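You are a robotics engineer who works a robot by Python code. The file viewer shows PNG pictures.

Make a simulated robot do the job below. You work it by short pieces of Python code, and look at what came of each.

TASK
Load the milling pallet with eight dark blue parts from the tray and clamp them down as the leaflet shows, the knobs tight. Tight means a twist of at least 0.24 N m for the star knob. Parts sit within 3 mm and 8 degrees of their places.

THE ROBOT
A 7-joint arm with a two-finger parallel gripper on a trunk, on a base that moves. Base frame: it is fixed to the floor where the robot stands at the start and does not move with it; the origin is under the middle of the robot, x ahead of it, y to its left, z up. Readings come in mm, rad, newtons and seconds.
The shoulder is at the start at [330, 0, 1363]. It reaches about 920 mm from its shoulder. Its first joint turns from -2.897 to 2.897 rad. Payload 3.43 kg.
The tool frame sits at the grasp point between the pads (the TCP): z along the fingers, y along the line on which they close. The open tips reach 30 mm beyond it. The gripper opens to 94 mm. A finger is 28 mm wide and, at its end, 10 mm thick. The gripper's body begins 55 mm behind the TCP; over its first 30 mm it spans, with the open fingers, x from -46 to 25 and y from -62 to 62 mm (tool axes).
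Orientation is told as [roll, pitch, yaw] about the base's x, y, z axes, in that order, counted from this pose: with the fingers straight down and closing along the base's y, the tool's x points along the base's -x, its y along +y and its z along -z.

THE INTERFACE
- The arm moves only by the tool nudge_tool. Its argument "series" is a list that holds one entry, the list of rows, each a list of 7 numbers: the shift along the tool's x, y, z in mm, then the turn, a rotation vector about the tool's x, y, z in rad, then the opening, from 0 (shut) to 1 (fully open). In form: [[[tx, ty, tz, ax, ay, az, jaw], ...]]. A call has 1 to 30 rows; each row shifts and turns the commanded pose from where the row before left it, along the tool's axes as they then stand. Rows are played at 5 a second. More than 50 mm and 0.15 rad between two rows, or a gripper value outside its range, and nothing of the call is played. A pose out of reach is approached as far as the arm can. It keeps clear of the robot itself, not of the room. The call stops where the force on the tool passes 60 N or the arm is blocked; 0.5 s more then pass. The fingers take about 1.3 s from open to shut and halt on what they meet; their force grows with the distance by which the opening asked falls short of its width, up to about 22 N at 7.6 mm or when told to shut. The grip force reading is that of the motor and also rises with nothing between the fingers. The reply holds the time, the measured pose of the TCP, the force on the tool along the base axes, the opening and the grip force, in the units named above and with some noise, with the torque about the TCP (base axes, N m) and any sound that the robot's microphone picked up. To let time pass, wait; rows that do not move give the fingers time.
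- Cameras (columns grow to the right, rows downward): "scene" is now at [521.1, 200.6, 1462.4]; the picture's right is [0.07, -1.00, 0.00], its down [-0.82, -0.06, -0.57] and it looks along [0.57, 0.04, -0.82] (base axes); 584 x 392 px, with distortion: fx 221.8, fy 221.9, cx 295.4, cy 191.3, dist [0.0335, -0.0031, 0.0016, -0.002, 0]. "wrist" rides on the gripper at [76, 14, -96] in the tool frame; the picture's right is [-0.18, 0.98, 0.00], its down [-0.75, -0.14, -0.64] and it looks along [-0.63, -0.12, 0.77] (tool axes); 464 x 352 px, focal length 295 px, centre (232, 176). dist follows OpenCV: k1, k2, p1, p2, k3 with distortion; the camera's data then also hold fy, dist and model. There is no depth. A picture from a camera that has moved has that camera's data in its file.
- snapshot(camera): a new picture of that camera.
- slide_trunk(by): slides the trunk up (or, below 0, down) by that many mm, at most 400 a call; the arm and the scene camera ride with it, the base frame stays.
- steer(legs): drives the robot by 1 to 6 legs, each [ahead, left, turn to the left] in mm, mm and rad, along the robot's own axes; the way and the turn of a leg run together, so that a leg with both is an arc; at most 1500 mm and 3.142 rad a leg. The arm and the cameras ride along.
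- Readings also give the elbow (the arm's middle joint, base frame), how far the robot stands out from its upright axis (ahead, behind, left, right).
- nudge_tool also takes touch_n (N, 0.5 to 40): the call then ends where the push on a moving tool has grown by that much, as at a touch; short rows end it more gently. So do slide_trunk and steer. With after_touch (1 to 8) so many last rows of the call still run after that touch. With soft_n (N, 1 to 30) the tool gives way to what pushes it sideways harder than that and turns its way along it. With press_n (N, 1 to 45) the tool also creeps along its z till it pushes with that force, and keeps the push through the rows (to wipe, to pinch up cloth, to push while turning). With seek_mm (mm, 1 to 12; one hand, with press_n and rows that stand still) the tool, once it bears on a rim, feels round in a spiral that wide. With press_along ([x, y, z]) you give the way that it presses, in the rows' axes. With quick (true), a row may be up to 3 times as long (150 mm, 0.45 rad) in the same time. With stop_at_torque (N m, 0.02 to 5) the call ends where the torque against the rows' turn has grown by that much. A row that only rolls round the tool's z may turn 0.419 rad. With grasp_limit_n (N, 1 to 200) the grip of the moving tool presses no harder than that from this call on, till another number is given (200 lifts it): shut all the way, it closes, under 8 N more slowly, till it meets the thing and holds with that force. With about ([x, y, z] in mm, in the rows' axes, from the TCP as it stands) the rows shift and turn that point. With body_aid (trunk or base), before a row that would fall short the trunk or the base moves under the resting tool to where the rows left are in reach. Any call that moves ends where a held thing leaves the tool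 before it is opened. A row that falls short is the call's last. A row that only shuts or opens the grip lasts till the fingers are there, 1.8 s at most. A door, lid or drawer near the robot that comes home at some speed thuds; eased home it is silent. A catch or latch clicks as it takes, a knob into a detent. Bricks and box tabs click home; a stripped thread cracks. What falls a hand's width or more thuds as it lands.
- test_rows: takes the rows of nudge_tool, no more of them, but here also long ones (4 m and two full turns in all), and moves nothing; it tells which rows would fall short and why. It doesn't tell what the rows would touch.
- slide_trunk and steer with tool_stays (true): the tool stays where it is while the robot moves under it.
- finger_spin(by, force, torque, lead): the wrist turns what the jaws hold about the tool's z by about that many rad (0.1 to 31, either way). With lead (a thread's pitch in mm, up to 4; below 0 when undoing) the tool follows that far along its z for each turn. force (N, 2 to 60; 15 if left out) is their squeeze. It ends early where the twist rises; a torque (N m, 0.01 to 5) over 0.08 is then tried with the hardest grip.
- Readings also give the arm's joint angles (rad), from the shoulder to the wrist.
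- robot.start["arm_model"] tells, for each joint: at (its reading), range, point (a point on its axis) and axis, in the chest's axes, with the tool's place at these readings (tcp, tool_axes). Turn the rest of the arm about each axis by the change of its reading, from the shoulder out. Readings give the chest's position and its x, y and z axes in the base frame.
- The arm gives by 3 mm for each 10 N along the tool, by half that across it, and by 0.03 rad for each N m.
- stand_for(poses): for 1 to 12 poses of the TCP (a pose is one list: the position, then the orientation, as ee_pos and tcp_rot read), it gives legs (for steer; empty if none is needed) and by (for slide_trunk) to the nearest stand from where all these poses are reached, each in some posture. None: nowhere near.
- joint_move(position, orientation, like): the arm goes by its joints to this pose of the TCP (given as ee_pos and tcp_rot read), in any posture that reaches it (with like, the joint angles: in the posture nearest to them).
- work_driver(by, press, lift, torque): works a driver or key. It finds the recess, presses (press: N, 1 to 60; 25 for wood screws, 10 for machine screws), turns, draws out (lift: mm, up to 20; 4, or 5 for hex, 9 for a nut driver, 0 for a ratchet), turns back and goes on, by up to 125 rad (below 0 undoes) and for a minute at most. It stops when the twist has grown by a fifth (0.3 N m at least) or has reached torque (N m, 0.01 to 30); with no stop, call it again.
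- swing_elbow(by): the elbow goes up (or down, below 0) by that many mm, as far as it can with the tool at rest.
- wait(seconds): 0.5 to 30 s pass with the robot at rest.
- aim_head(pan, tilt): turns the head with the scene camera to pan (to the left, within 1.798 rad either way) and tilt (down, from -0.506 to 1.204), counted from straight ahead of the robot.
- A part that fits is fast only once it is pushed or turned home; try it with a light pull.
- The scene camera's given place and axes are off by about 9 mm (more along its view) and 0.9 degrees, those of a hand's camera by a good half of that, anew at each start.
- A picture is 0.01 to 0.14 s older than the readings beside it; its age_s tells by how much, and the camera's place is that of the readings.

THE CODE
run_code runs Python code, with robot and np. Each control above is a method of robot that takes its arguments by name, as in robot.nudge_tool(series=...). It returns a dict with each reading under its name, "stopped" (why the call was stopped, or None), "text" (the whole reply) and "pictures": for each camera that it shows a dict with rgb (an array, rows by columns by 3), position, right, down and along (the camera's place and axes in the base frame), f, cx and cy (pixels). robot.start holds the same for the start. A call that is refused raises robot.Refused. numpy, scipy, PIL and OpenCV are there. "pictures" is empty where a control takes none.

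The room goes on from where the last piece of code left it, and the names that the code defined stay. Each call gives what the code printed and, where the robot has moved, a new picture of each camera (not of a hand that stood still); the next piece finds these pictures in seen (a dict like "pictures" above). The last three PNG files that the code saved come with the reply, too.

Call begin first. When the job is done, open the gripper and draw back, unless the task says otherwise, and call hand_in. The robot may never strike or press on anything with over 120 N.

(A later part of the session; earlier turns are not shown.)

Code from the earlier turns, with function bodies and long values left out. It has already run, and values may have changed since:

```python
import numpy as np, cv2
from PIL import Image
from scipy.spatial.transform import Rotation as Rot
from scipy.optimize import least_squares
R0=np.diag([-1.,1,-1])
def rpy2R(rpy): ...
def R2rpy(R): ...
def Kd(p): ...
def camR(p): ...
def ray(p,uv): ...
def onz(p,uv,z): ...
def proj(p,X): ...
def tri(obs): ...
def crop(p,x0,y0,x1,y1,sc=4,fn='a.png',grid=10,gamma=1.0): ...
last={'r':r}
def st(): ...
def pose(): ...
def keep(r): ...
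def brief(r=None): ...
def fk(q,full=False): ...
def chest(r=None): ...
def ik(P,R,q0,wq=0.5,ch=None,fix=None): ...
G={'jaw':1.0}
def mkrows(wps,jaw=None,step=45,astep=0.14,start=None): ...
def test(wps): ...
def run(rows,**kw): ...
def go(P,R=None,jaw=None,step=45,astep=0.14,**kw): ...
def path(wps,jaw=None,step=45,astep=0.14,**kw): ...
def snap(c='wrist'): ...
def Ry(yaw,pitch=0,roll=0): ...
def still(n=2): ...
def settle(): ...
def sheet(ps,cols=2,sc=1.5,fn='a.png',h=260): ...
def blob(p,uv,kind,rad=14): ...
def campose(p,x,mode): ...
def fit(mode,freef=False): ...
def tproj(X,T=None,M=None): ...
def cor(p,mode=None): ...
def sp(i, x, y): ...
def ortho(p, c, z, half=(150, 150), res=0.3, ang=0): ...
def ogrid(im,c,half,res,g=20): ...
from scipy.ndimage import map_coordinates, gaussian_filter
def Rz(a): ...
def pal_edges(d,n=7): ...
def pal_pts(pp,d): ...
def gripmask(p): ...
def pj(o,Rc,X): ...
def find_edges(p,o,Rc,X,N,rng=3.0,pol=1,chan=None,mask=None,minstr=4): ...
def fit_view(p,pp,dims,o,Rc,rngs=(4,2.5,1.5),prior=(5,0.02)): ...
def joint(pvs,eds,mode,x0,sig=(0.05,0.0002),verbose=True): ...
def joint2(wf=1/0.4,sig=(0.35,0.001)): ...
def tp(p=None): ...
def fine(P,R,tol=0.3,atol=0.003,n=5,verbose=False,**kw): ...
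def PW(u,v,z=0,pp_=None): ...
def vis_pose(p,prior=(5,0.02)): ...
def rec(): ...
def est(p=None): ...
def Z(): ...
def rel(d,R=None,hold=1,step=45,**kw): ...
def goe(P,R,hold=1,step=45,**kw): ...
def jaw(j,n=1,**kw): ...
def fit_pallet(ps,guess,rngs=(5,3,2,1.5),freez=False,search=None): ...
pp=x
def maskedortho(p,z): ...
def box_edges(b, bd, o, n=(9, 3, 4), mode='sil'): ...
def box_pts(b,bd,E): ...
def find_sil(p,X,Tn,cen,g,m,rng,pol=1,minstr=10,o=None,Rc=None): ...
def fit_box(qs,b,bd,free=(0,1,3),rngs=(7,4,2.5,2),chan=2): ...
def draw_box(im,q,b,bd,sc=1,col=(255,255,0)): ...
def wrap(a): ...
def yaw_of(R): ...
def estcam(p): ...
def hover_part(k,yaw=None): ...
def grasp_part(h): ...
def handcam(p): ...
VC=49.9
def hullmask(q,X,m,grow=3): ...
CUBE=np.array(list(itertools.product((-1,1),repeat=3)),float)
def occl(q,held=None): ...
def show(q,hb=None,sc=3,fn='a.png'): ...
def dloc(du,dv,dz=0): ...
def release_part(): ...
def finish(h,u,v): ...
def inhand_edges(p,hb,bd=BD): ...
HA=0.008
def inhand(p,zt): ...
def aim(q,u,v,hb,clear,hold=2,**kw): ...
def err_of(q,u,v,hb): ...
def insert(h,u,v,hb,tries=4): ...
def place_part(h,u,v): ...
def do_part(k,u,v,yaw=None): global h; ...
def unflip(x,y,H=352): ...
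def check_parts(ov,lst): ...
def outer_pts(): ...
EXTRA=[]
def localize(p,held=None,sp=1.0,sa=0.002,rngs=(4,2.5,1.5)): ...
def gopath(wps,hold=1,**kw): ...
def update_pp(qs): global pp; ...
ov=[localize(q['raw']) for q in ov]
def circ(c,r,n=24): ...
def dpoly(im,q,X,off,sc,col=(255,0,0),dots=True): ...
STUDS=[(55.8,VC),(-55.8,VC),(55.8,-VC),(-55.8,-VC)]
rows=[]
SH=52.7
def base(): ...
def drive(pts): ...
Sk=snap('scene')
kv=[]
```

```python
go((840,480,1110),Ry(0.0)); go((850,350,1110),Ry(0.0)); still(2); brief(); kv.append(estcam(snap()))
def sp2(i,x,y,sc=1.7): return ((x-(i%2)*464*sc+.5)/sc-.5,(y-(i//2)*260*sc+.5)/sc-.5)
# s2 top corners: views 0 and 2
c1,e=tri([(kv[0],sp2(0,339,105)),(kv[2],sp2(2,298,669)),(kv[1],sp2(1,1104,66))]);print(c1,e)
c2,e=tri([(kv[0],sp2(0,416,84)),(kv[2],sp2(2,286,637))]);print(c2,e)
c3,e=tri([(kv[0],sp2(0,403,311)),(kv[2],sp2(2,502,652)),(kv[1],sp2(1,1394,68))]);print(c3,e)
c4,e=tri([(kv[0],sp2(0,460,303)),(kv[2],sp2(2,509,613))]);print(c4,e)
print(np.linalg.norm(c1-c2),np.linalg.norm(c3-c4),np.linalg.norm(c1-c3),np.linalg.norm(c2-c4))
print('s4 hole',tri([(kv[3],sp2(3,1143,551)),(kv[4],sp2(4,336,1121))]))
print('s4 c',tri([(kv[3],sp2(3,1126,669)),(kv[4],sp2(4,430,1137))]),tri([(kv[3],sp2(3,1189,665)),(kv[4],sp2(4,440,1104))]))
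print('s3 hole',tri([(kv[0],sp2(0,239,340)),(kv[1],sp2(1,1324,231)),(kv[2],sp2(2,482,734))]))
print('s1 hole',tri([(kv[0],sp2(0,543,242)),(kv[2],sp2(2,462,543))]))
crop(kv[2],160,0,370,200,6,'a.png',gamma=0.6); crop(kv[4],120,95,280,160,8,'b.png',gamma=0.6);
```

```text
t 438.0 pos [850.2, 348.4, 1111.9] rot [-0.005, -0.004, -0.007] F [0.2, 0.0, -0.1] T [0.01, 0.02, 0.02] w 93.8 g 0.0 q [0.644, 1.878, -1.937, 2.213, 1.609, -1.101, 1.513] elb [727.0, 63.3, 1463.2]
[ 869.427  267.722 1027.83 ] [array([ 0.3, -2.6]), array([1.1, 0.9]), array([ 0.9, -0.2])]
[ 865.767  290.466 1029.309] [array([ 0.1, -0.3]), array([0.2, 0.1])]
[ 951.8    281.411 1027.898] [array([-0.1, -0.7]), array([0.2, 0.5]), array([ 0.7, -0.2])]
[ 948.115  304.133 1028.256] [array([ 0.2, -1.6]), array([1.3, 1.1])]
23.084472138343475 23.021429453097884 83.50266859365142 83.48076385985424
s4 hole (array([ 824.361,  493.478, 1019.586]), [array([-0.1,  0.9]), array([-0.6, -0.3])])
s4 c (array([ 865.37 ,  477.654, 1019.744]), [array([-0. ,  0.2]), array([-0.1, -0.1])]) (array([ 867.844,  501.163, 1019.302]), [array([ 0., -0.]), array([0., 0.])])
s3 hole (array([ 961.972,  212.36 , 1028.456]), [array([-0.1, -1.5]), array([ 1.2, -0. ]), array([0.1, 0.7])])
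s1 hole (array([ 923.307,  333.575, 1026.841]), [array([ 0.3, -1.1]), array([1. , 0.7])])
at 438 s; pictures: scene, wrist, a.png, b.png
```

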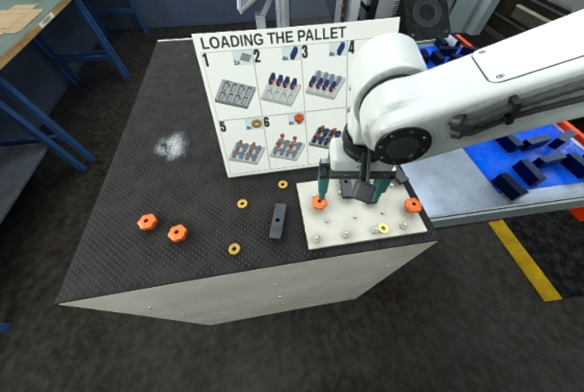

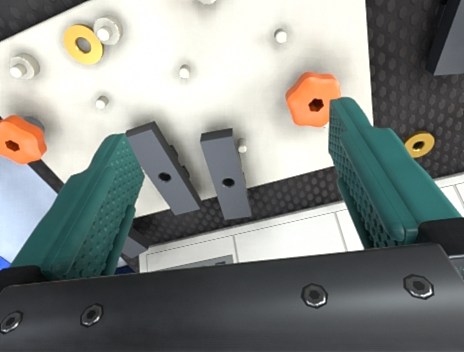

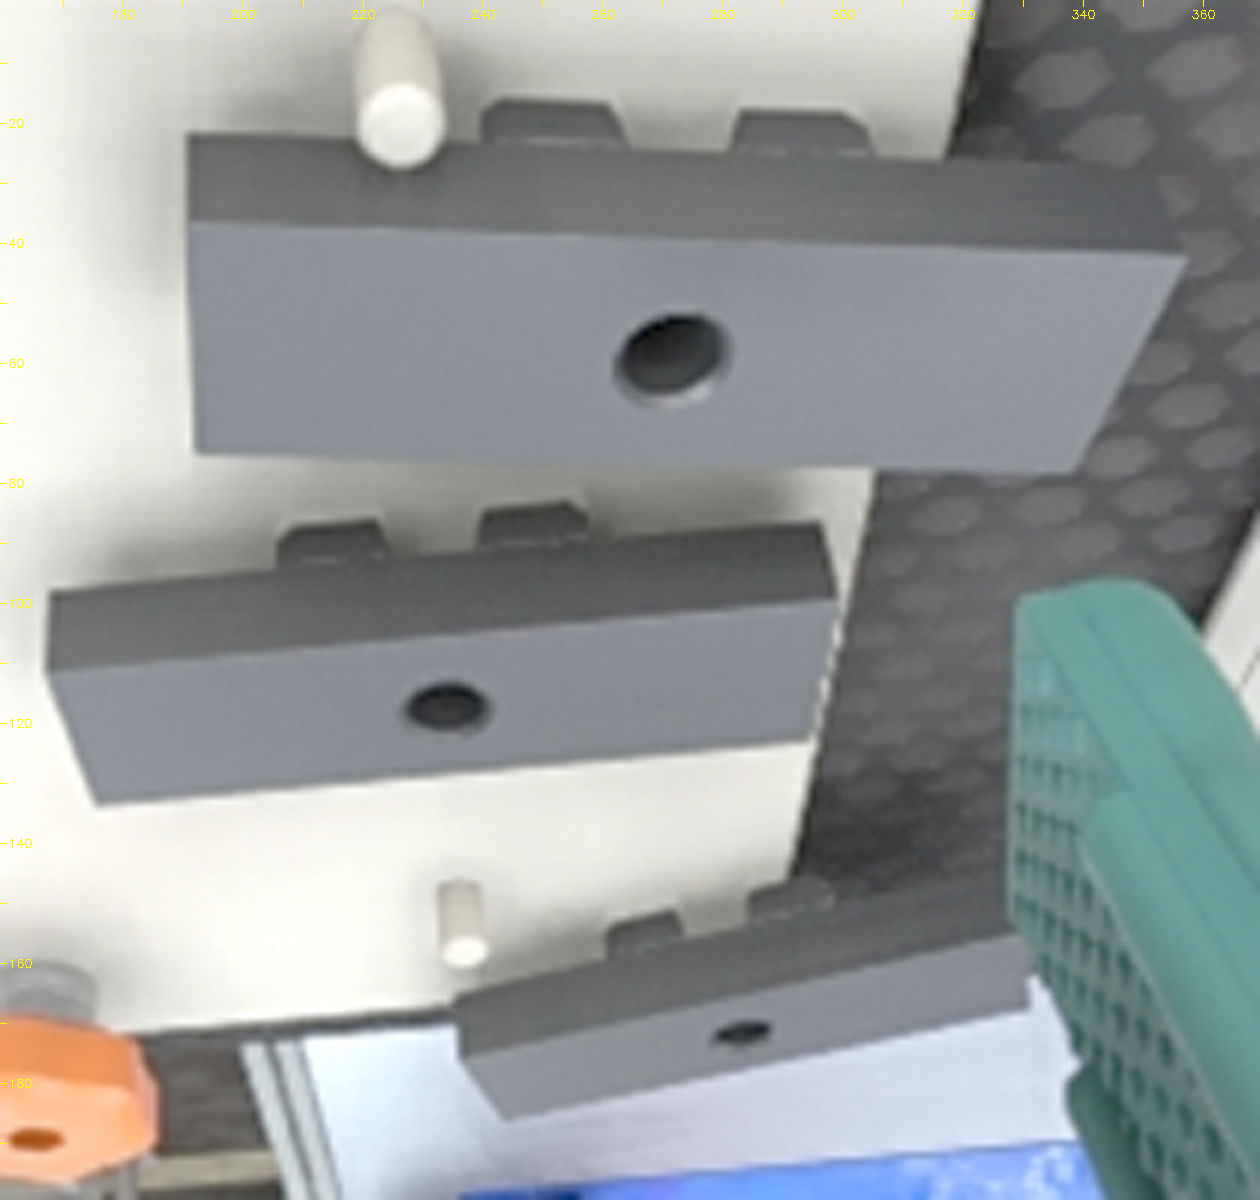

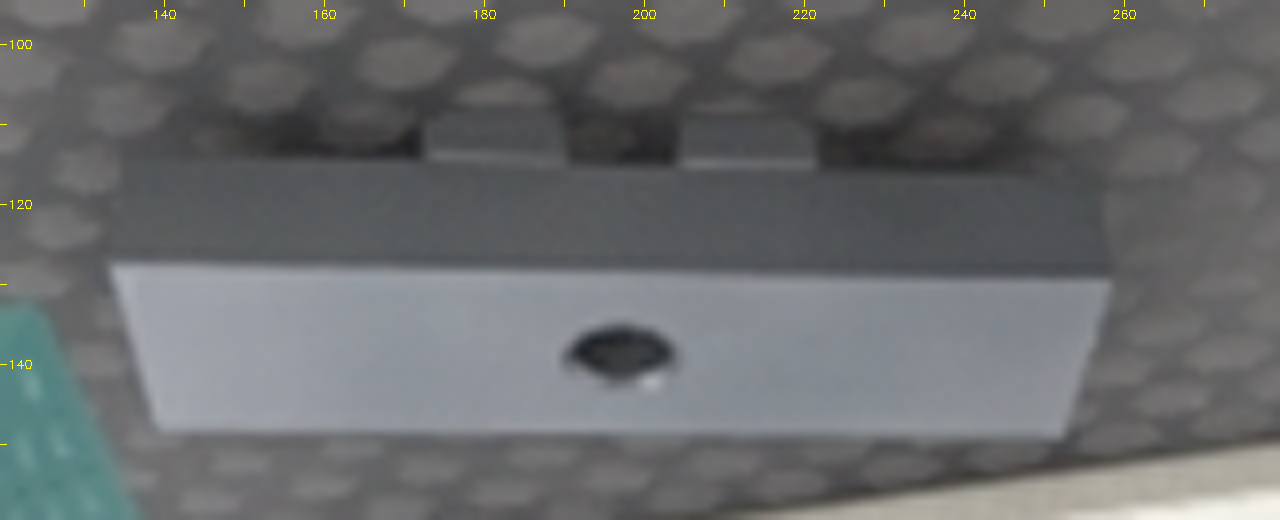

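```python
SD=np.array([83.6,23.1,10.0])
def strap_pts(b,sd=None):
    sd=SD if sd is None else sd; E=[]
    for t in np.linspace(-.9,.9,16): E+=[(t*sd[0]/2,sd[1]/2,0,1),(t*sd[0]/2,-sd[1]/2,0,-1)]
    for t in np.linspace(-.7,.7,6): E+=[(sd[0]/2,t*sd[1]/2,1,0),(-sd[0]/2,t*sd[1]/2,-1,0)]
    E=np.array(E); Rr=Rz(b[3])
    if len(b)>4: Rr=Rr@Rot.from_euler('y',b[4]).as_matrix()
    return np.c_[E[:,:2],0*E[:,0]]@Rr.T+b[:3], np.c_[E[:,2:],0*E[:,0]]@Rr.T
def find_face_edges(q,X,N,rng,g,m):
    # edge of a plain face: first clear departure from the face's own level, going outward
    o,Rc=q['position'],camR(q); Tn=np.cross([0,0,1.],N); u=pj(o,Rc,X); t=pj(o,Rc,X+Tn)-u; t/=np.linalg.norm(t,axis=1)[:,None]
    n=np.c_[-t[:,1],t[:,0]]; n*=np.sign(((pj(o,Rc,X+N)-u)*n).sum(1))[:,None]
    ss=np.arange(-rng-.5,rng+.51,.25); out=[]
    for i in range(len(X)):
        if not(5<u[i,0]<458 and 5<u[i,1]<346) or m[int(u[i,1]),int(u[i,0])]: continue
        pts=u[i]+ss[:,None,None]*n[i]+np.arange(-2,3)[None,:,None]*t[i]
        pr=map_coordinates(g,[pts[...,1],pts[...,0]],order=3,mode='nearest',prefilter=False).mean(1)
        dg=np.abs(pr[4:]-pr[:-4]); thr=max(5,0.2*dg.max())
        ks=[k for k in range(1,len(dg)-1) if dg[k]>=thr and dg[k]>=dg[k-1] and dg[k]>dg[k+1]]
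        if not ks: continue
        k=ks[0]; off=ss[k+2]+.25*.5*(dg[k-1]-dg[k+1])/(dg[k-1]-2*dg[k]+dg[k+1]-1e-9); out.append((i,u[i]+off*n[i],n[i]))
    if not out: return np.zeros(0,int),np.zeros((0,2)),np.zeros((0,2))
    return np.array([a[0] for a in out]),np.array([a[1] for a in out]),np.array([a[2] for a in out])
def fit_strap(qs,b,free=(0,1,3),rngs=(6,4,2.5,2)):
    x=np.array(b,float); free=list(free); gs=[(gaussian_filter(q['rgb'][...,2].astype(float),0.6),gripmask(q)) for q in qs]
    for rg in rngs:
        X,N=strap_pts(x); D=[(q,)+find_face_edges(q,X,N,rg,g,m) for q,(g,m) in zip(qs,gs)]
        def f(y):
            z=x.copy(); z[free]=y; X=strap_pts(z)[0]
            return np.concatenate([((pj(q['position'],camR(q),X[I])-U)*Nn).sum(1) for q,I,U,Nn in D])
        so=least_squares(f,x[free],loss='cauchy',f_scale=0.5,x_scale='jac'); x[free]=so.x
    return x,len(so.fun),np.median(np.abs(so.fun))
def draw_strap(im,q,b,sc,off=(0,0)):
    Rr=Rz(b[3]); 
    if len(b)>4: Rr=Rr@Rot.from_euler('y',b[4]).as_matrix()
    C=np.array([(1,1,0),(1,-1,0),(-1,-1,0),(-1,1,0)])*SD/2@Rr.T+b[:3]; u=(proj(q,C)-off+.5)*sc-.5
    cv2.polylines(im,[(u*16).astype(np.int32)],True,(255,255,0),1,cv2.LINE_AA,4); dpoly(im,q,circ(b[:3],4.6,12),off,sc)
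SB={'s2':[908.8,286,1028.2,0.165],'s1':[923,333.8,1028.2,-0.05],'s3':[962,212,1028.2,0.42],'s4':[824.6,493.5,1019.6,-0.10]}
for k in SB:
    x,n,m=fit_strap(kv,SB[k],free=(0,1,2,3)); SB[k]=x; print(k,x,n,m)
print('peg',tri([(kv[2],(226,20)),(kv[5],(243,149))]))
def hover_strap(k,shift=0.0):
    b=SB[k].copy(); yaw=b[3]; G['jaw']=0.8; P,_=est()
    Pg=b[:3]+shift*Rz(yaw)[:,0]
    gopath([((Pg[0],Pg[1],max(P[2],1110)),yaw),((Pg[0],Pg[1],b[2]+52),yaw)],hold=2)
    q=estcam(snap()); b,n,m=fit_strap([q],b); bz,_,_=fit_strap([q],b,free=(0,1,2,3),rngs=(2,2))
    im=cv2.resize(q['rgb'][:270],None,fx=2,fy=2,interpolation=cv2.INTER_CUBIC); draw_strap(im,q,b,2)
    Pg=b[:3]+shift*Rz(b[3])[:,0]; print(k,b,n,round(m,2),'free z',bz,'corr',Pg[:2]-q['P'][:2],b[3]-yaw_of(q['R']))
    return dict(q=q,b=b,yaw=b[3],Pg=Pg,im=im,n=n,m=m,shift=shift)
h=hover_strap('s2'); Image.fromarray(h['im']).save('a.png')
```

```text
s2 [ 910.441  285.25  1026.882    0.167] 170 0.28320227010908083
s1 [ 924.046  333.359 1027.578    0.022] 139 0.46065056864859394
s3 [ 962.362  210.529 1027.447    0.431] 135 0.3492088550193723
s4 [ 824.966  492.902 1019.187   -0.108] 75 0.2660104568961787
peg (array([ 897.8  ,  350.013, 1021.415]), [array([1.2, 1.8]), array([ 0.6, -1.1])])
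s2 [ 909.389  285.647 1026.882    0.168] 32 0.1 free z [ 908.947  285.873 1028.265    0.167] corr [-0.757 -1.317] -0.0012805236696828703
at 440 s; pictures: scene, wrist, a.png
```

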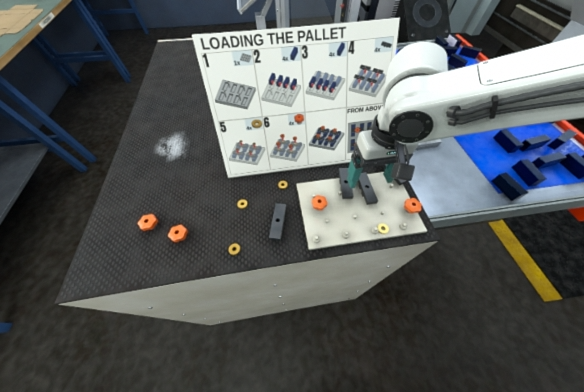

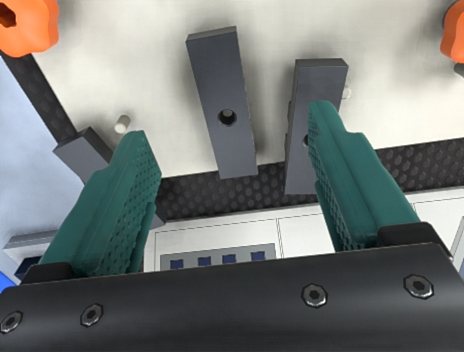

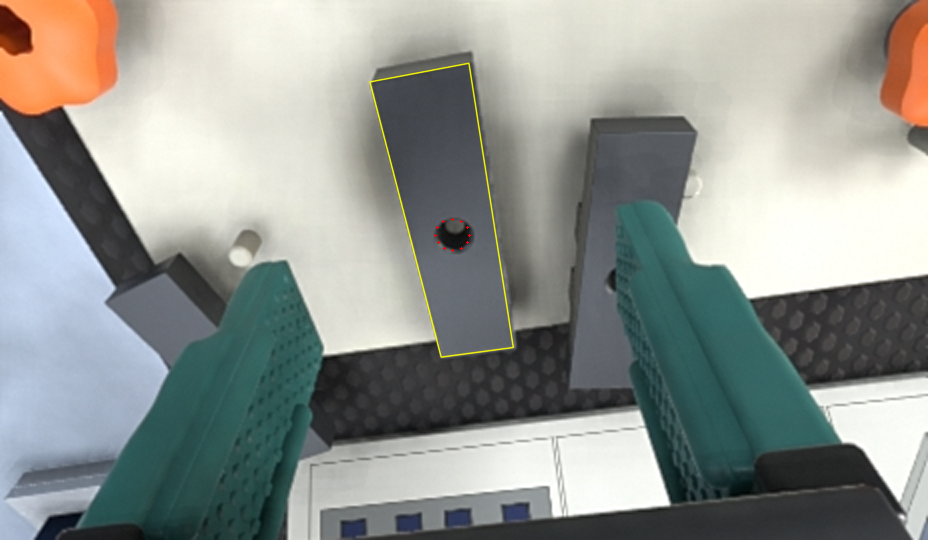

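```python
def grasp_strap(h,ztop,dep=11,op=0.39):
    q=h['q']; G['jaw']=op
    Pg=h['Pg'].copy(); Pg[2]=ztop+36
    run(mkrows([(Pg,Ry(h['yaw']))],start=(q['P'],q['R']))+[Z()]*3)
    q=estcam(snap()); b=h['b'].copy(); b[2]=ztop; b,n,m=fit_strap([q],b,rngs=(4,2.5,2))
    Pg=b[:3]+h['shift']*Rz(b[3])[:,0]; Pg[2]=ztop-dep+30; d=Pg-q['P']; print(' second',d,n,round(m,2))
    if np.abs(d[:2]).max()>3: raise RuntimeError('off')
    r=rel(d,hold=0,step=5,touch_n=4)
    if r.get('stopped'): raise RuntimeError('touch on the way down')
    h['pre']=estcam(snap())
    jaw(0.0); still(2); h['w']=st()['width']; h['Pgrasp']=est()[0]; h['zt']=ztop-h['Pgrasp'][2]; print('grip',st()['width'],st()['grip_force'],st()['wrist_force'],h['Pgrasp'])
    r=rel([0,0,20],step=5,hold=0,touch_n=10)
    if r.get('stopped'): raise RuntimeError('stuck on lifting')
    rel([0,0,60],step=25,hold=3); h['held']=snap(); brief()
    hb,n,m=fit_strap([handcam(h['held'])],[-h['shift'],0,h['zt'],HA],free=(0,1,2,3)); h['hb']=hb; print('in hand',hb,n,round(m,2),'zt',h['zt'])
    im=cv2.resize(h['held']['rgb'][:270],None,fx=2,fy=2,interpolation=cv2.INTER_CUBIC); draw_strap(im,handcam(h['held']),hb,2); h['im2']=im
grasp_strap(h,1027.8); Image.fromarray(h['im2']).save('a.png')
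```

```text
second [  0.318  -1.101 -16.93 ] 39 0.14
grip 24.2 22.3 [0.0, -0.2, -0.4] [ 908.322  284.577 1047.237]
t 445.9 pos [908.6, 283.7, 1127.2] rot [0.001, -0.001, 0.17] F [0.5, -0.5, -2.0] T [0.0, 0.02, -0.01] w 24.2 g 21.9 q [0.74, 1.862, -1.899, 2.037, 1.7, -1.155, 1.056] elb [707.9, 34.0, 1460.5]
in hand [  0.191  -0.11  -19.062   0.003] 21 0.13 zt -19.43713329638581
at 446 s; pictures: scene, wrist, a.png
```

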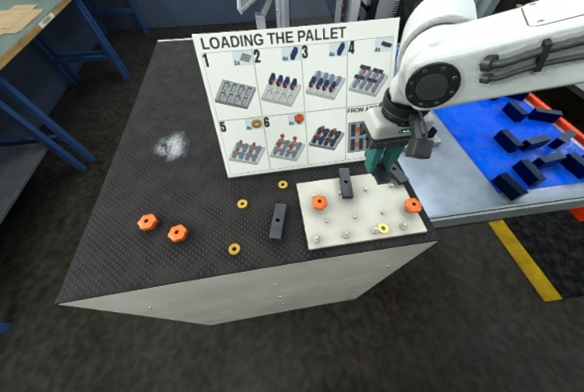

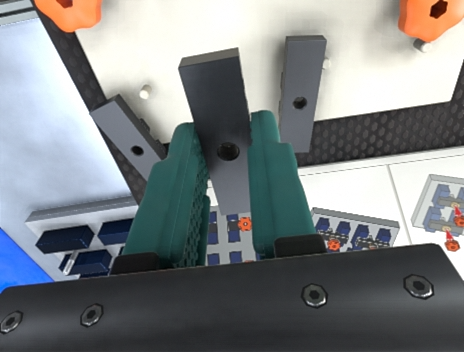

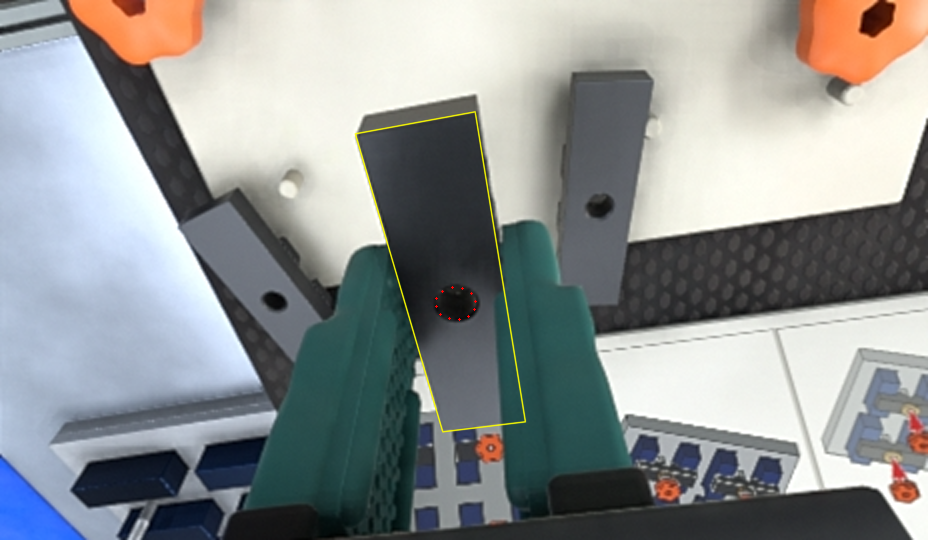

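```python
def to_pallet():
    b=base(); drive([(b[0],-60),(420,-60,0.0)])
def strap_hull(hb):
    return np.array([hb[:3]+Rz(hb[3])@(np.array([a*42,b*12,(c-1)*8])) for a,b,c in CUBE])
def held_pt(q,pF): return q['P']+q['R']@R0.T@np.array(pF,float)
def aim_pt(q,pF,T,yaw,hold=2,step=25,**kw):
    R=Ry(yaw); return run(mkrows([(np.array(T)-R@R0.T@np.array(pF,float),R)],start=(q['P'],q['R']),step=step)+[Z()]*hold,**kw)
def err_pt(q,pF,u,v): return Rz(pp[3]).T@(held_pt(q,pF)-PW(u,v,0))
to_pallet(); keep(robot.aim_head(pan=-0.3,tilt=1.1))
u,v=55.8,VC; hb=h['hb']
gopath([(PW(u,v-90,160),pp[3]),(PW(u,v,125),pp[3])],hold=3); p=snap()
hb2,n,m=fit_strap([handcam(p)],hb,free=(0,1,2,3),rngs=(3,2,2)); print(hb2,n,m)
held=strap_hull(hb); q=localize(p,held,sp=2,sa=0.003,rngs=(6,4,2.5,1.5)); print(err_pt(q,hb[:3],u,v),q['n'],q['m'],q['dx'],q['da']); brief()
def show2(q,hb=None,sc=3,fn='a.png'):
    im=show(q,None,sc,None)
    if hb is not None: draw_strap(im,handcam(q),hb,sc)
    for (u_,v_) in STUDS: dpoly(im,q,circ(PW(u_,v_,SH),3.2,10),[0,0],sc,(0,255,0))
    if fn: Image.fromarray(im).save(fn)
    return im
show2(q,hb);
```

```text
base [413.8, -50.0, 0.008] tcp [1231.3, -12.4, 1127.0] w 24.2
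[  0.946  -0.023 -20.081  -0.004] 23 0.1719193137185339
[  1.329  -1.983 104.958] 47 0.1538631944589039 [-0.783 -0.961 -1.177] [-0.001 -0.001  0.003]
t 455.7 pos [1305.9, 156.4, 1049.7] rot [-0.004, -0.002, 0.203] F [0.2, 0.0, -1.9] T [0.0, 0.01, 0.0] w 24.2 g 22.0 q [0.248, 1.641, -1.958, 1.518, 1.665, -1.192, 1.045] elb [1109.4, -100.4, 1374.2]
at 456 s; pictures: scene, wrist, a.png
```

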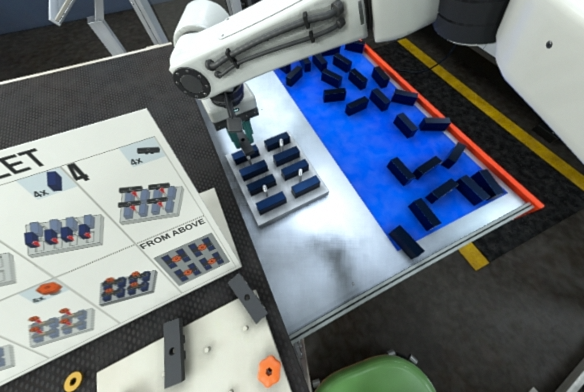

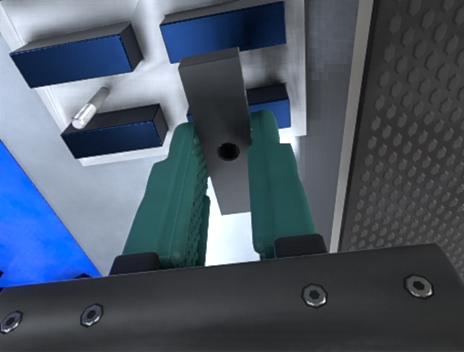

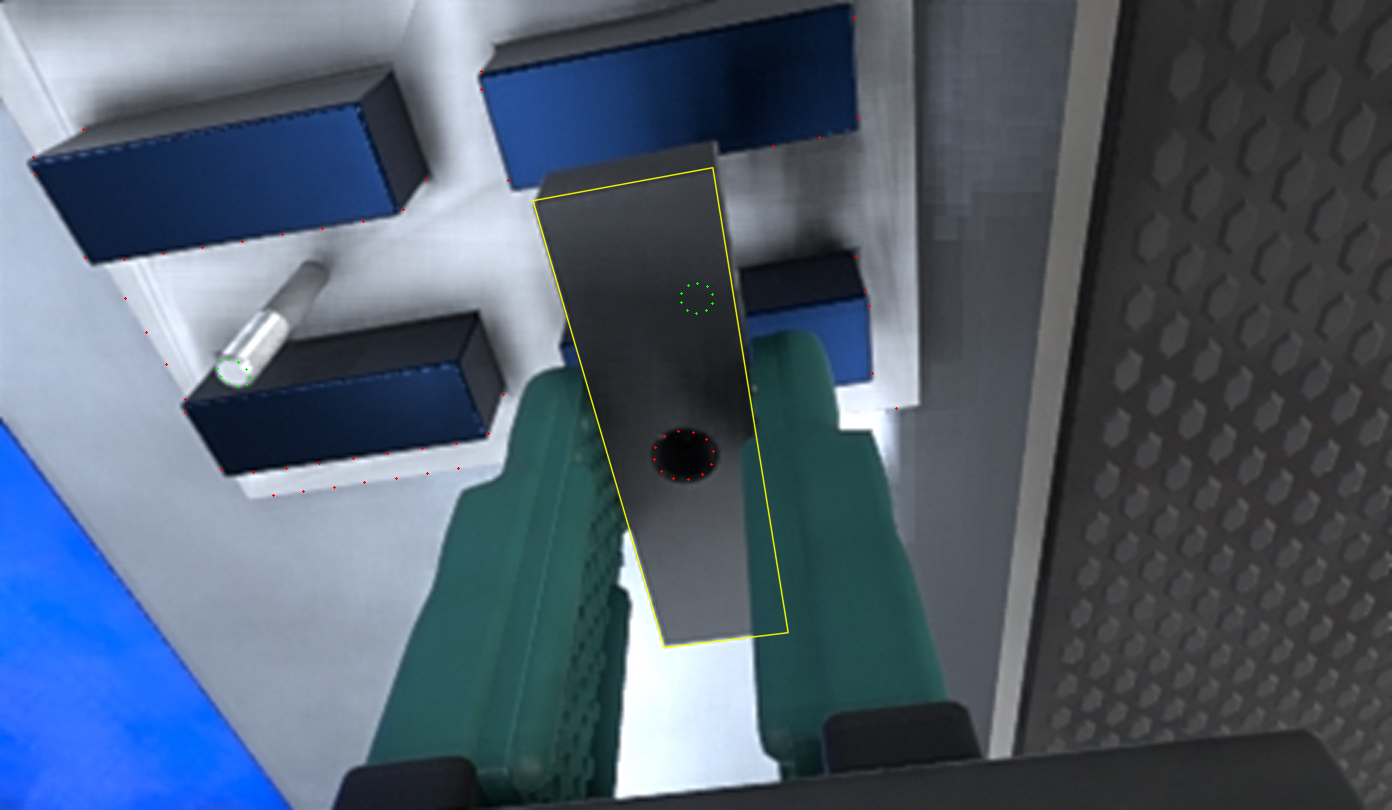

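```python
def fit_circle(q,c,r,g,pol=1,rngs=(5,3,2),free=(0,1,3),mask=None,minstr=4,n=32):
    x=np.r_[c,r].astype(float); free=list(free); a=np.linspace(0,2*np.pi,n,endpoint=False); N=np.c_[np.cos(a),np.sin(a),0*a]
    qs=q if isinstance(q,list) else [q]; gs=g if isinstance(g,list) else [g]
    for rg in rngs:
        D=[(q_,)+find_edges(q_,q_['position'],camR(q_),x[:3]+x[3]*N,N,rg,pol=pol,chan=g_,mask=mask,minstr=minstr) for q_,g_ in zip(qs,gs)]
        def f(y):
            z=x.copy(); z[free]=y
            return np.concatenate([((pj(q_['position'],camR(q_),z[:3]+z[3]*N[I])-U)*Nn).sum(1) for q_,I,U,Nn in D if len(I)])
        so=least_squares(f,x[free],loss='cauchy',f_scale=0.5); x[free]=so.x
    return x,len(so.fun),np.median(np.abs(so.fun))
def strap_hole(p,hb):
    qh=handcam(p); x,n,m=fit_circle(qh,hb[:3],4.9,qh['rgb'].astype(float).mean(2),rngs=(3,2,2),minstr=3); return x,n,m
def put_strap(h,u,v,p):
    hb=h['hb'].copy(); hb[2]=0.5*(hb[2]+h['zt'])-0.3; hb,_,_=fit_strap([handcam(p)],hb,free=(0,1),rngs=(3,2,2)); hb[3]=0.004
    x,n,m=strap_hole(p,hb); print('edges',hb,'hole',x,n,round(m,2))
    if n>15 and np.abs(x[:2]-hb[:2]).max()<1: hb[:2]=0.5*(hb[:2]+x[:2])
    h['hb2']=hb; held=strap_hull(hb); pF=hb[:3]; yaw=pp[3]-hb[3]
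    q=localize(p,held,sp=2,sa=0.003,rngs=(6,4,2.5,1.5))
    aim_pt(q,pF,PW(u,v,SH+20),yaw)
    for it in range(3):
        q=localize(snap(),held,sp=1.5); e=err_pt(q,pF,u,v); ea=wrap(yaw_of(q['R'])-yaw); print(' low',e,round(ea,4),q['n'],round(q['m'],2),q['dx'])
        if (np.abs(e[:2]).max()<0.5 and abs(ea)<0.01) or it==2: break
        aim_pt(q,pF,PW(u,v,SH+19),yaw)
    r=rel([0,0,-e[2]+31],hold=0,step=3,touch_n=3)
    q=localize(snap(),held,sp=1.5); e=err_pt(q,pF,u,v); print(' end',e,q['n'],round(q['m'],2),st()['wrist_force']); h['end']=q
    return e
e=put_strap(h,u,v,p); show2(h['end'],h['hb2']);
```

```text
edges [  0.767  -0.14  -19.549   0.004] hole [  0.705   0.057 -19.549   5.101] 32 0.1
 low [-0.081  0.822 72.757] 0.0035 43 0.21 [-0.175 -0.762 -0.599]
 low [ 0.005 -0.104 71.207] -0.003 43 0.26 [-0.504 -0.263 -0.946]
STOPPED: stopped in row 7: the force on the tool changed by as much as was asked; the commanded pose now lies on the row's line, as far along as the tool got
 end [-0.1    0.118 57.745] 37 0.34 [0.0, 0.4, -1.7]
at 459 s; pictures: scene, wrist, a.png
```

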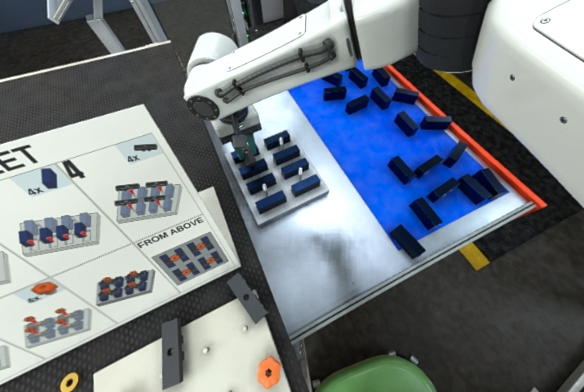

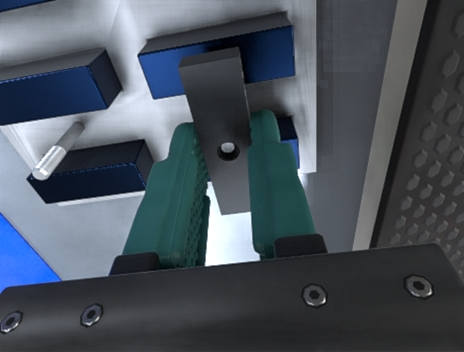

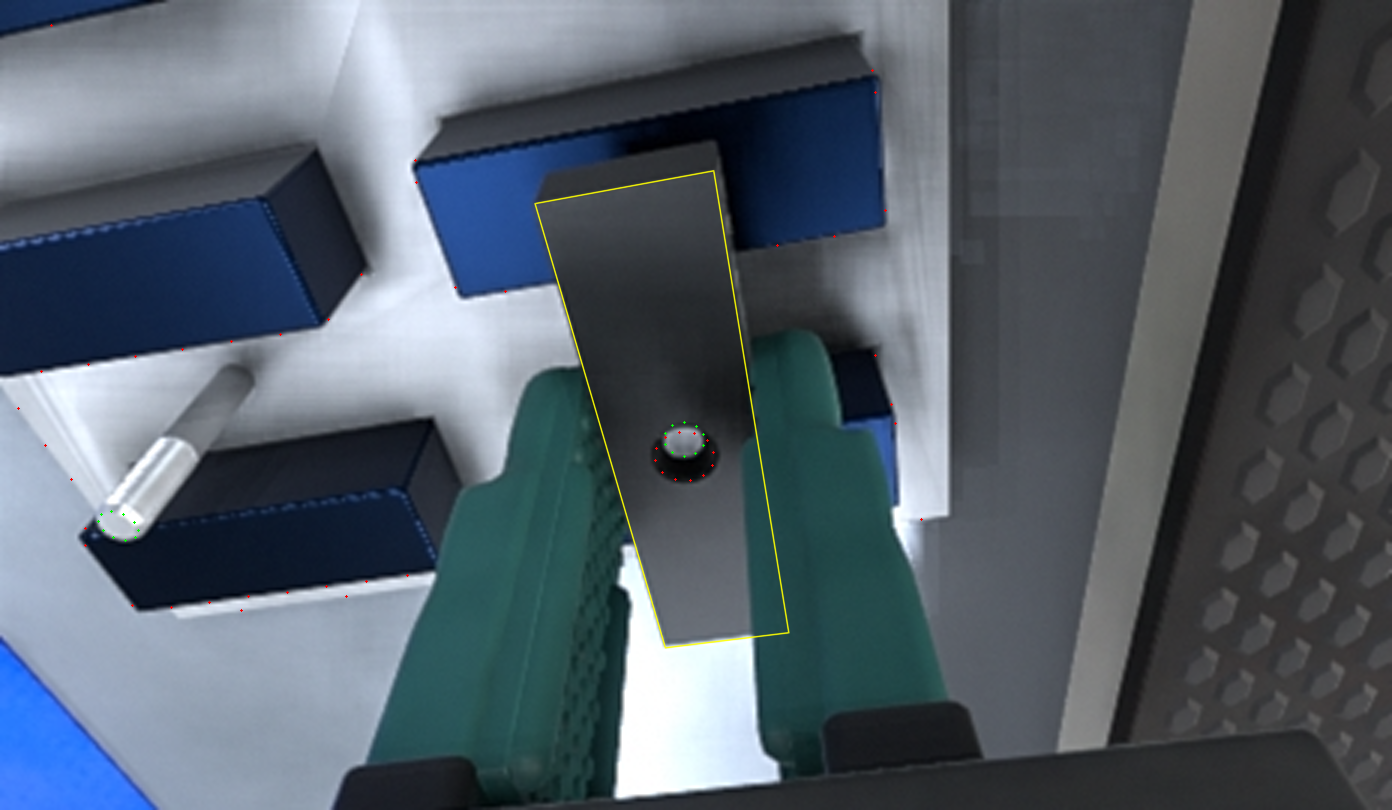

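```python
def push_strap(h,u,v,e,tn=5):
    hb=h['hb2']; held=strap_hull(hb)
    for i in range(3):
        if e[2]<37.3: break
        r=rel([0,0,-e[2]+32],hold=0,step=3,touch_n=tn)
        q=localize(snap(),held,sp=1.5); e=err_pt(q,hb[:3],u,v); print(' end',e,q['n'],round(q['m'],2),st()['wrist_force']); h['end']=q
    return e
e=push_strap(h,u,v,e); show2(h['end'],h['hb2']);
```

```text
STOPPED: stopped in row 9: the force on the tool changed by as much as was asked; the commanded pose now lies on the row's line, as far along as the tool got
 end [-0.094  0.356 38.147] 27 0.31 [0.5, 0.6, -1.6]
STOPPED: stopped in row 3: the force on the tool changed by as much as was asked; the commanded pose now lies on the row's line, as far along as the tool got
 end [ 0.266 -0.481 37.994] 28 0.41 [-0.8, -0.1, -1.2]
STOPPED: stopped in row 2: the force on the tool changed by as much as was asked; the commanded pose now lies on the row's line, as far along as the tool got
 end [ 0.477 -0.834 38.076] 27 0.34 [0.0, 0.1, -0.9]
at 464 s; pictures: scene, wrist, a.png
```

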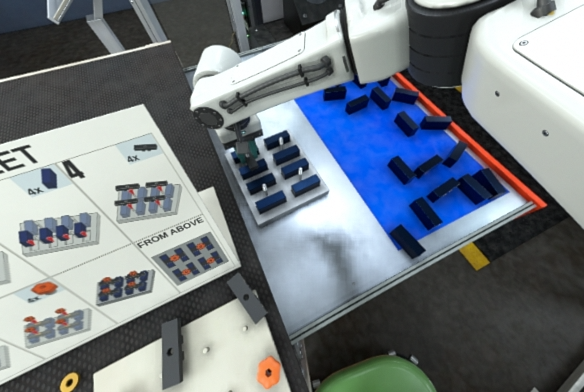

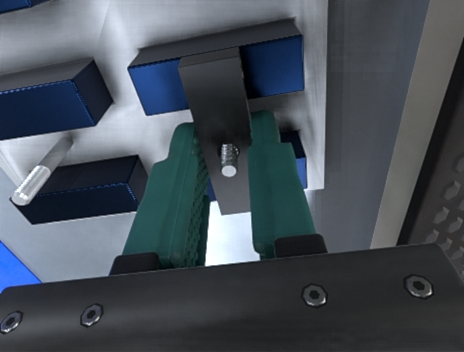

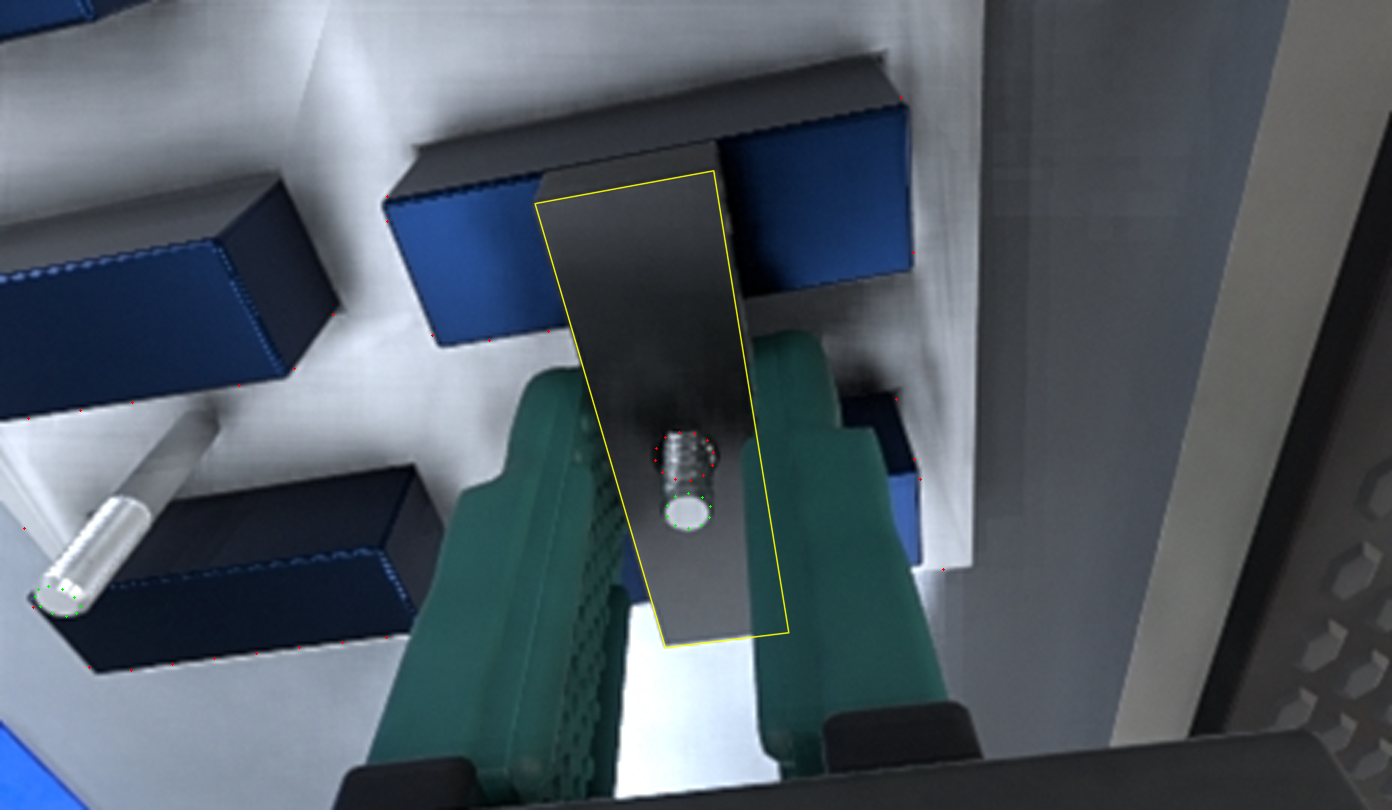

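```python
def release_strap():
    jaw(0.37); still(1); rel([0,0,30],step=12,hold=0); rel([0,0,50],hold=1)
def strap_box(u,v): return np.array([PW(u+42*a,v+12*b,32+6*c) for a,b,c in CUBE])
release_strap(); EXTRA.append(strap_box(u,v)); G['jaw']=1.0
go(PW(40,-50,105),Ry(pp[3]+np.pi/2,-0.45)); still(3); q=localize(snap(),sp=2); print(q['n'],q['m'],q['dx'])
x,n,m=fit_strap([q],np.r_[PW(u,v,38),pp[3]],free=(0,1,2,3),rngs=(3,2,2)); print(Rz(pp[3]).T@(x[:3]-PW(u,v)),x[3]-pp[3],n,m)
c=proj(q,PW(u,v,32)).astype(int); im=crop(q,c[0]-80,c[1]-50,c[0]+80,c[1]+40,9,None,gamma=0.6)
for z_ in (26,38): dpoly(im,q,np.array([PW(u+t,v-11.6,z_) for t in np.linspace(-41.8,41.8,9)]),[c[0]-80,c[1]-50],9)
Image.fromarray(im).save('a.png')
```

```text
60 0.28066423772456844 [ 0.002  0.383 -0.496]
[-0.921 -2.63  38.817] -0.002091562269704167 34 0.0770074214265355
at 470 s; pictures: scene, wrist, a.png
```

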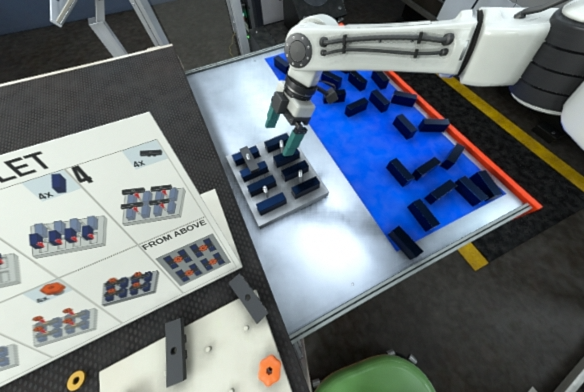

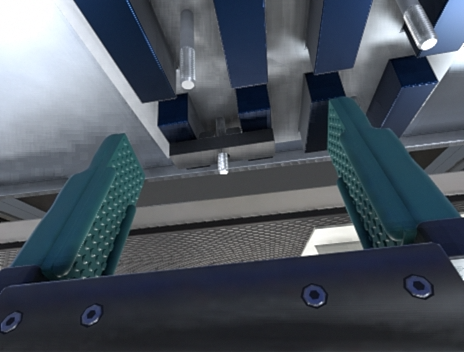

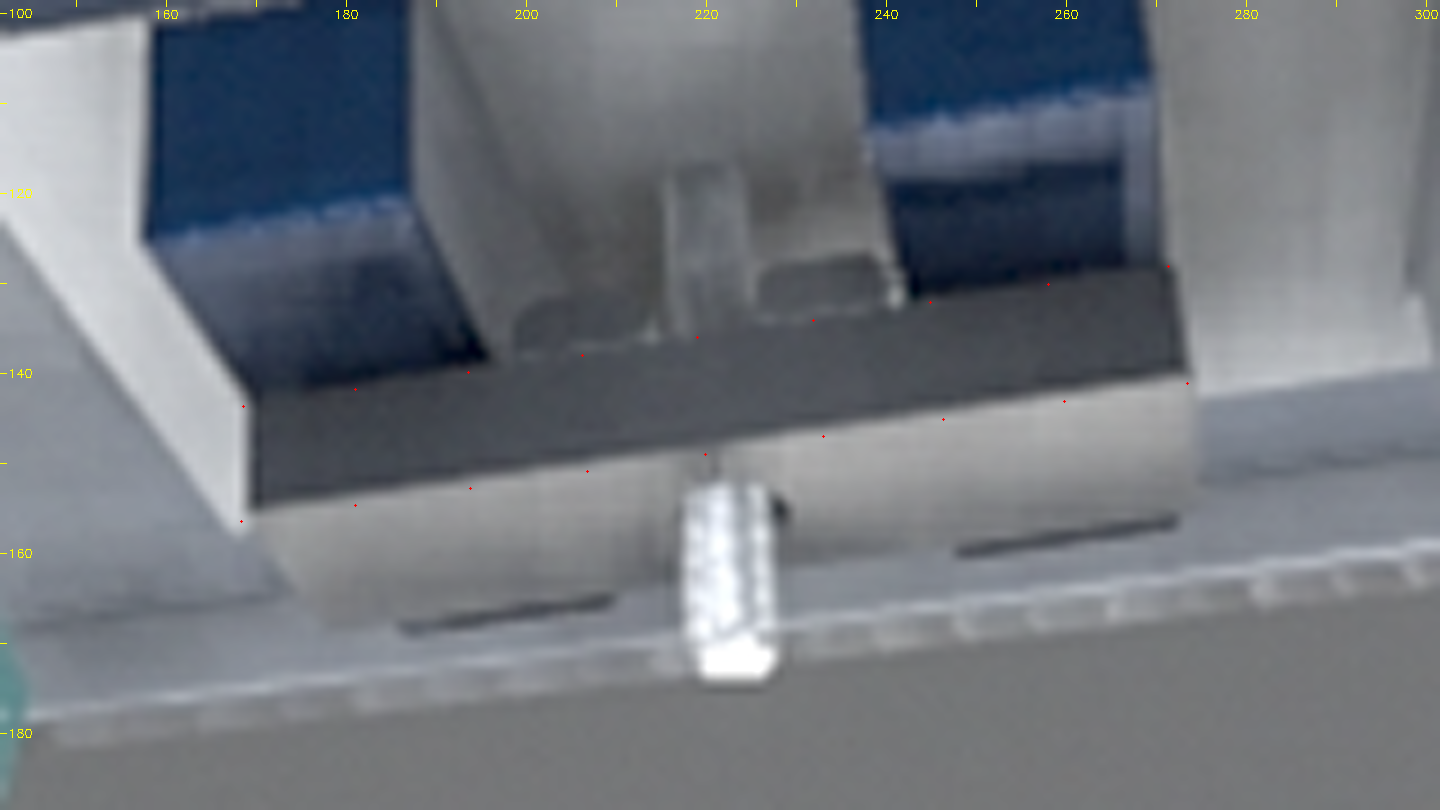

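```python
def to_kit(x=80,y=250):
    P,_=est(); b=base()
    gopath([((P[0],P[1],max(P[2],1060)),yaw_of(pose()[1])),((b[0]+770,b[1]+30,1130),0.2)])
    drive([(x,b[1]),(x,y,0.0)]); keep(robot.aim_head(pan=0.0,tilt=1.0))
def carry_to_pallet():
    b=base(); gopath([((b[0]+790,b[1]+30,1125),0.2)])
    to_pallet(); keep(robot.aim_head(pan=-0.3,tilt=1.1))
def strap_on(h,u,v):
    gopath([(PW(u,min(v-90,-40),160),pp[3]),(PW(u,v,125),pp[3])],hold=3); p=snap()
    e=put_strap(h,u,v,p); hb=h['hb2']; held=strap_hull(hb); last_z=99
    for i in range(4):
        if e[2]<39.0 or abs(e[2]-last_z)<0.5: break
        last_z=e[2]; r=rel([0,0,-e[2]+34],hold=0,step=3,touch_n=5)
        q=localize(snap(),held,sp=1.5); e=err_pt(q,hb[:3],u,v); print(' end',e,q['n'],round(q['m'],2),st()['wrist_force']); h['end']=q
    ok=e[2]<39.0
    if ok: release_strap(); EXTRA.append(strap_box(u,v))
    return ok
go(PW(0,-60,160),Ry(1.0)); to_kit(); h=hover_strap('s1'); Image.fromarray(h['im']).save('a.png')
```

```text
base [83.1, 240.7, 0.001] tcp [855.4, 273.1, 1129.9] w 93.5
s1 [ 923.58   333.369 1027.578    0.018] 42 0.28 free z [ 922.219  334.278 1033.193    0.022] corr [-1.594  1.025] -0.006135719564479589
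at 482 s; pictures: scene, wrist, a.png
```

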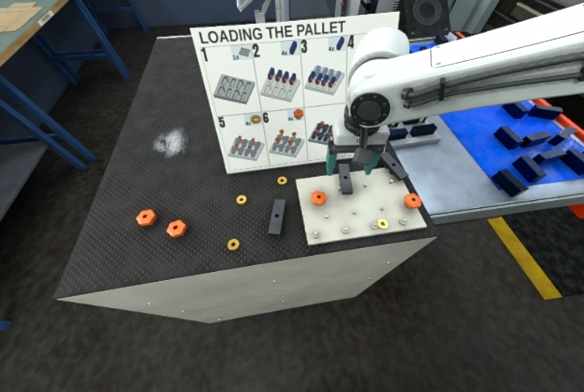

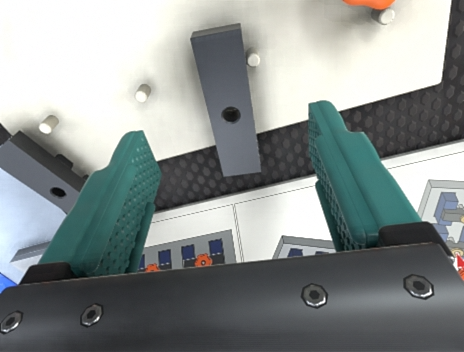

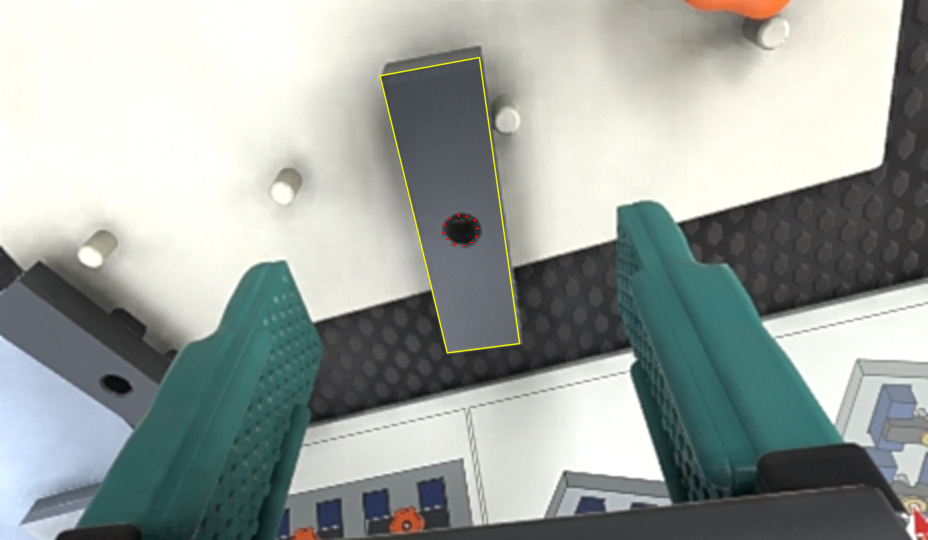

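```python
SD=np.array([83.9,23.7,12.0])
grasp_strap(h,1027.8,dep=12); carry_to_pallet(); u,v=-55.8,VC
ok=strap_on(h,u,v); print(ok); Image.fromarray(np.hstack([h['im2'],show2(h['end'],h['hb2'],2,None)])).save('a.png')
```

```text
second [  0.08   -0.269 -19.626] 43 0.14
grip 23.7 22.1 [-0.3, 0.2, 0.6] [ 923.655  333.386 1045.334]
STOPPED: stopped in row 2: the held thing left the tool; the commanded pose is now the measured one
t 487.6 pos [921.6, 332.5, 1070.9] rot [-0.003, -0.002, 0.015] F [-0.7, -0.3, 0.2] T [-0.02, 0.01, -0.02] w 0.0 g 17.7 q [0.593, 1.737, -1.951, 1.916, 1.602, -1.159, 1.274] elb [739.0, 71.0, 1404.7]
numpy/_core/fromnumeric.py:3860: RuntimeWarning: Mean of empty slice.
  return _methods._mean(a, axis=axis, dtype=dtype,
numpy/_core/_methods.py:144: RuntimeWarning: invalid value encountered in scalar divide
  ret = ret.dtype.type(ret / rcount)
in hand [ 85.887  33.377 205.027   3.155] 0 nan zt -17.53443626624835
base [423.0, -52.6, 0.004] tcp [1214.2, -28.8, 1122.8] w 0.0
Traceback (most recent call last):
  File "code71", line 16, in put_strap
    x,n,m=strap_hole(p,hb); print('edges',hb,'hole',x,n,round(m,2))
          ~~~~~~~~~~^^^^^^
  File "code71", line 13, in strap_hole
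    qh=handcam(p); x,n,m=fit_circle(qh,hb[:3],4.9,qh['rgb'].astype(float).mean(2),rngs=(3,2,2),minstr=3); return x,n,m
                         ~~~~~~~~~~^^^^^^^^^^^^^^^^^^^^^^^^^^^^^^^^^^^^^^^^^^^^^^^^^^^^^^^^^^^^^^^^^^^^^
  File "code71", line 10, in fit_circle
    so=least_squares(f,x[free],loss='cauchy',f_scale=0.5); x[free]=so.x
  File "code71", line 9, in f
    return np.concatenate([((pj(q_['position'],camR(q_),z[:3]+z[3]*N[I])-U)*Nn).sum(1) for q_,I,U,Nn in D if len(I)])
           ~~~~~~~~~~~~~~^^^^^^^^^^^^^^^^^^^^^^^^^^^^^^^^^^^^^^^^^^^^^^^^^^^^^^^^^^^^^^^^^^^^^^^^^^^^^^^^^^^^^^^^^^^^
ValueError: need at least one array to concatenate
at 498 s; pictures: scene, wrist
```

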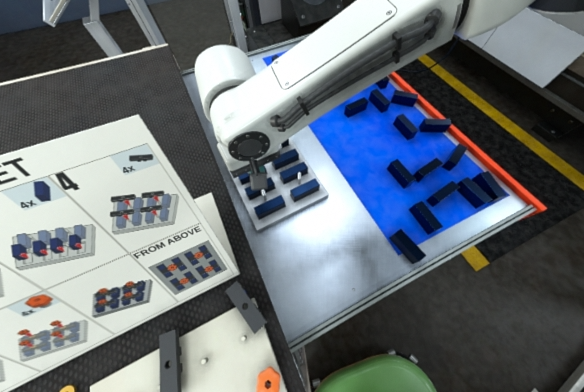

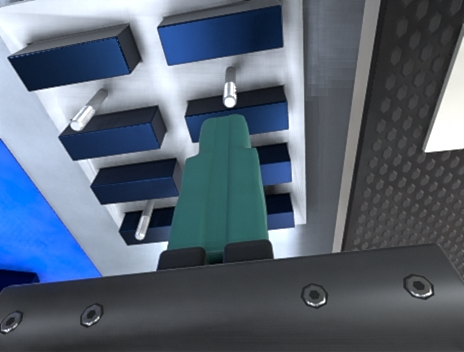

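```python
def keep(r):
    if 'ee_pos' in r: last['r']=r
    if r.get('stopped'):
        print('STOPPED:',r['stopped'][:90])
        if 'left the tool' in r['stopped']: raise RuntimeError('DROPPED')
    return r
S=snap('scene')
print('drawer near edge',onz(S,(293,343),915),onz(S,(420,272),915),onz(S,(530,208),915))
print('cabinet edge',onz(S,(283,350),1002),onz(S,(247,243),1002))
hold_pic=h['held']; hpre=h['pre']
jaw(0.8); to_kit(); gopath([((900,333,1090),0.0)],hold=2); q=estcam(snap())
sheet([hpre,hold_pic,q],fn='a.png',sc=1.7)
```

```text
drawer near edge [870.68  146.916 915.   ] [ 914.287 -164.371  915.   ] [ 972.998 -509.852  915.   ]
cabinet edge [ 876.598  161.354 1002.   ] [1065.279  184.484 1002.   ]
base [86.1, 243.5, 0.002] tcp [854.2, 272.3, 1130.9] w 75.3
at 508 s; pictures: scene, wrist, a.png
```

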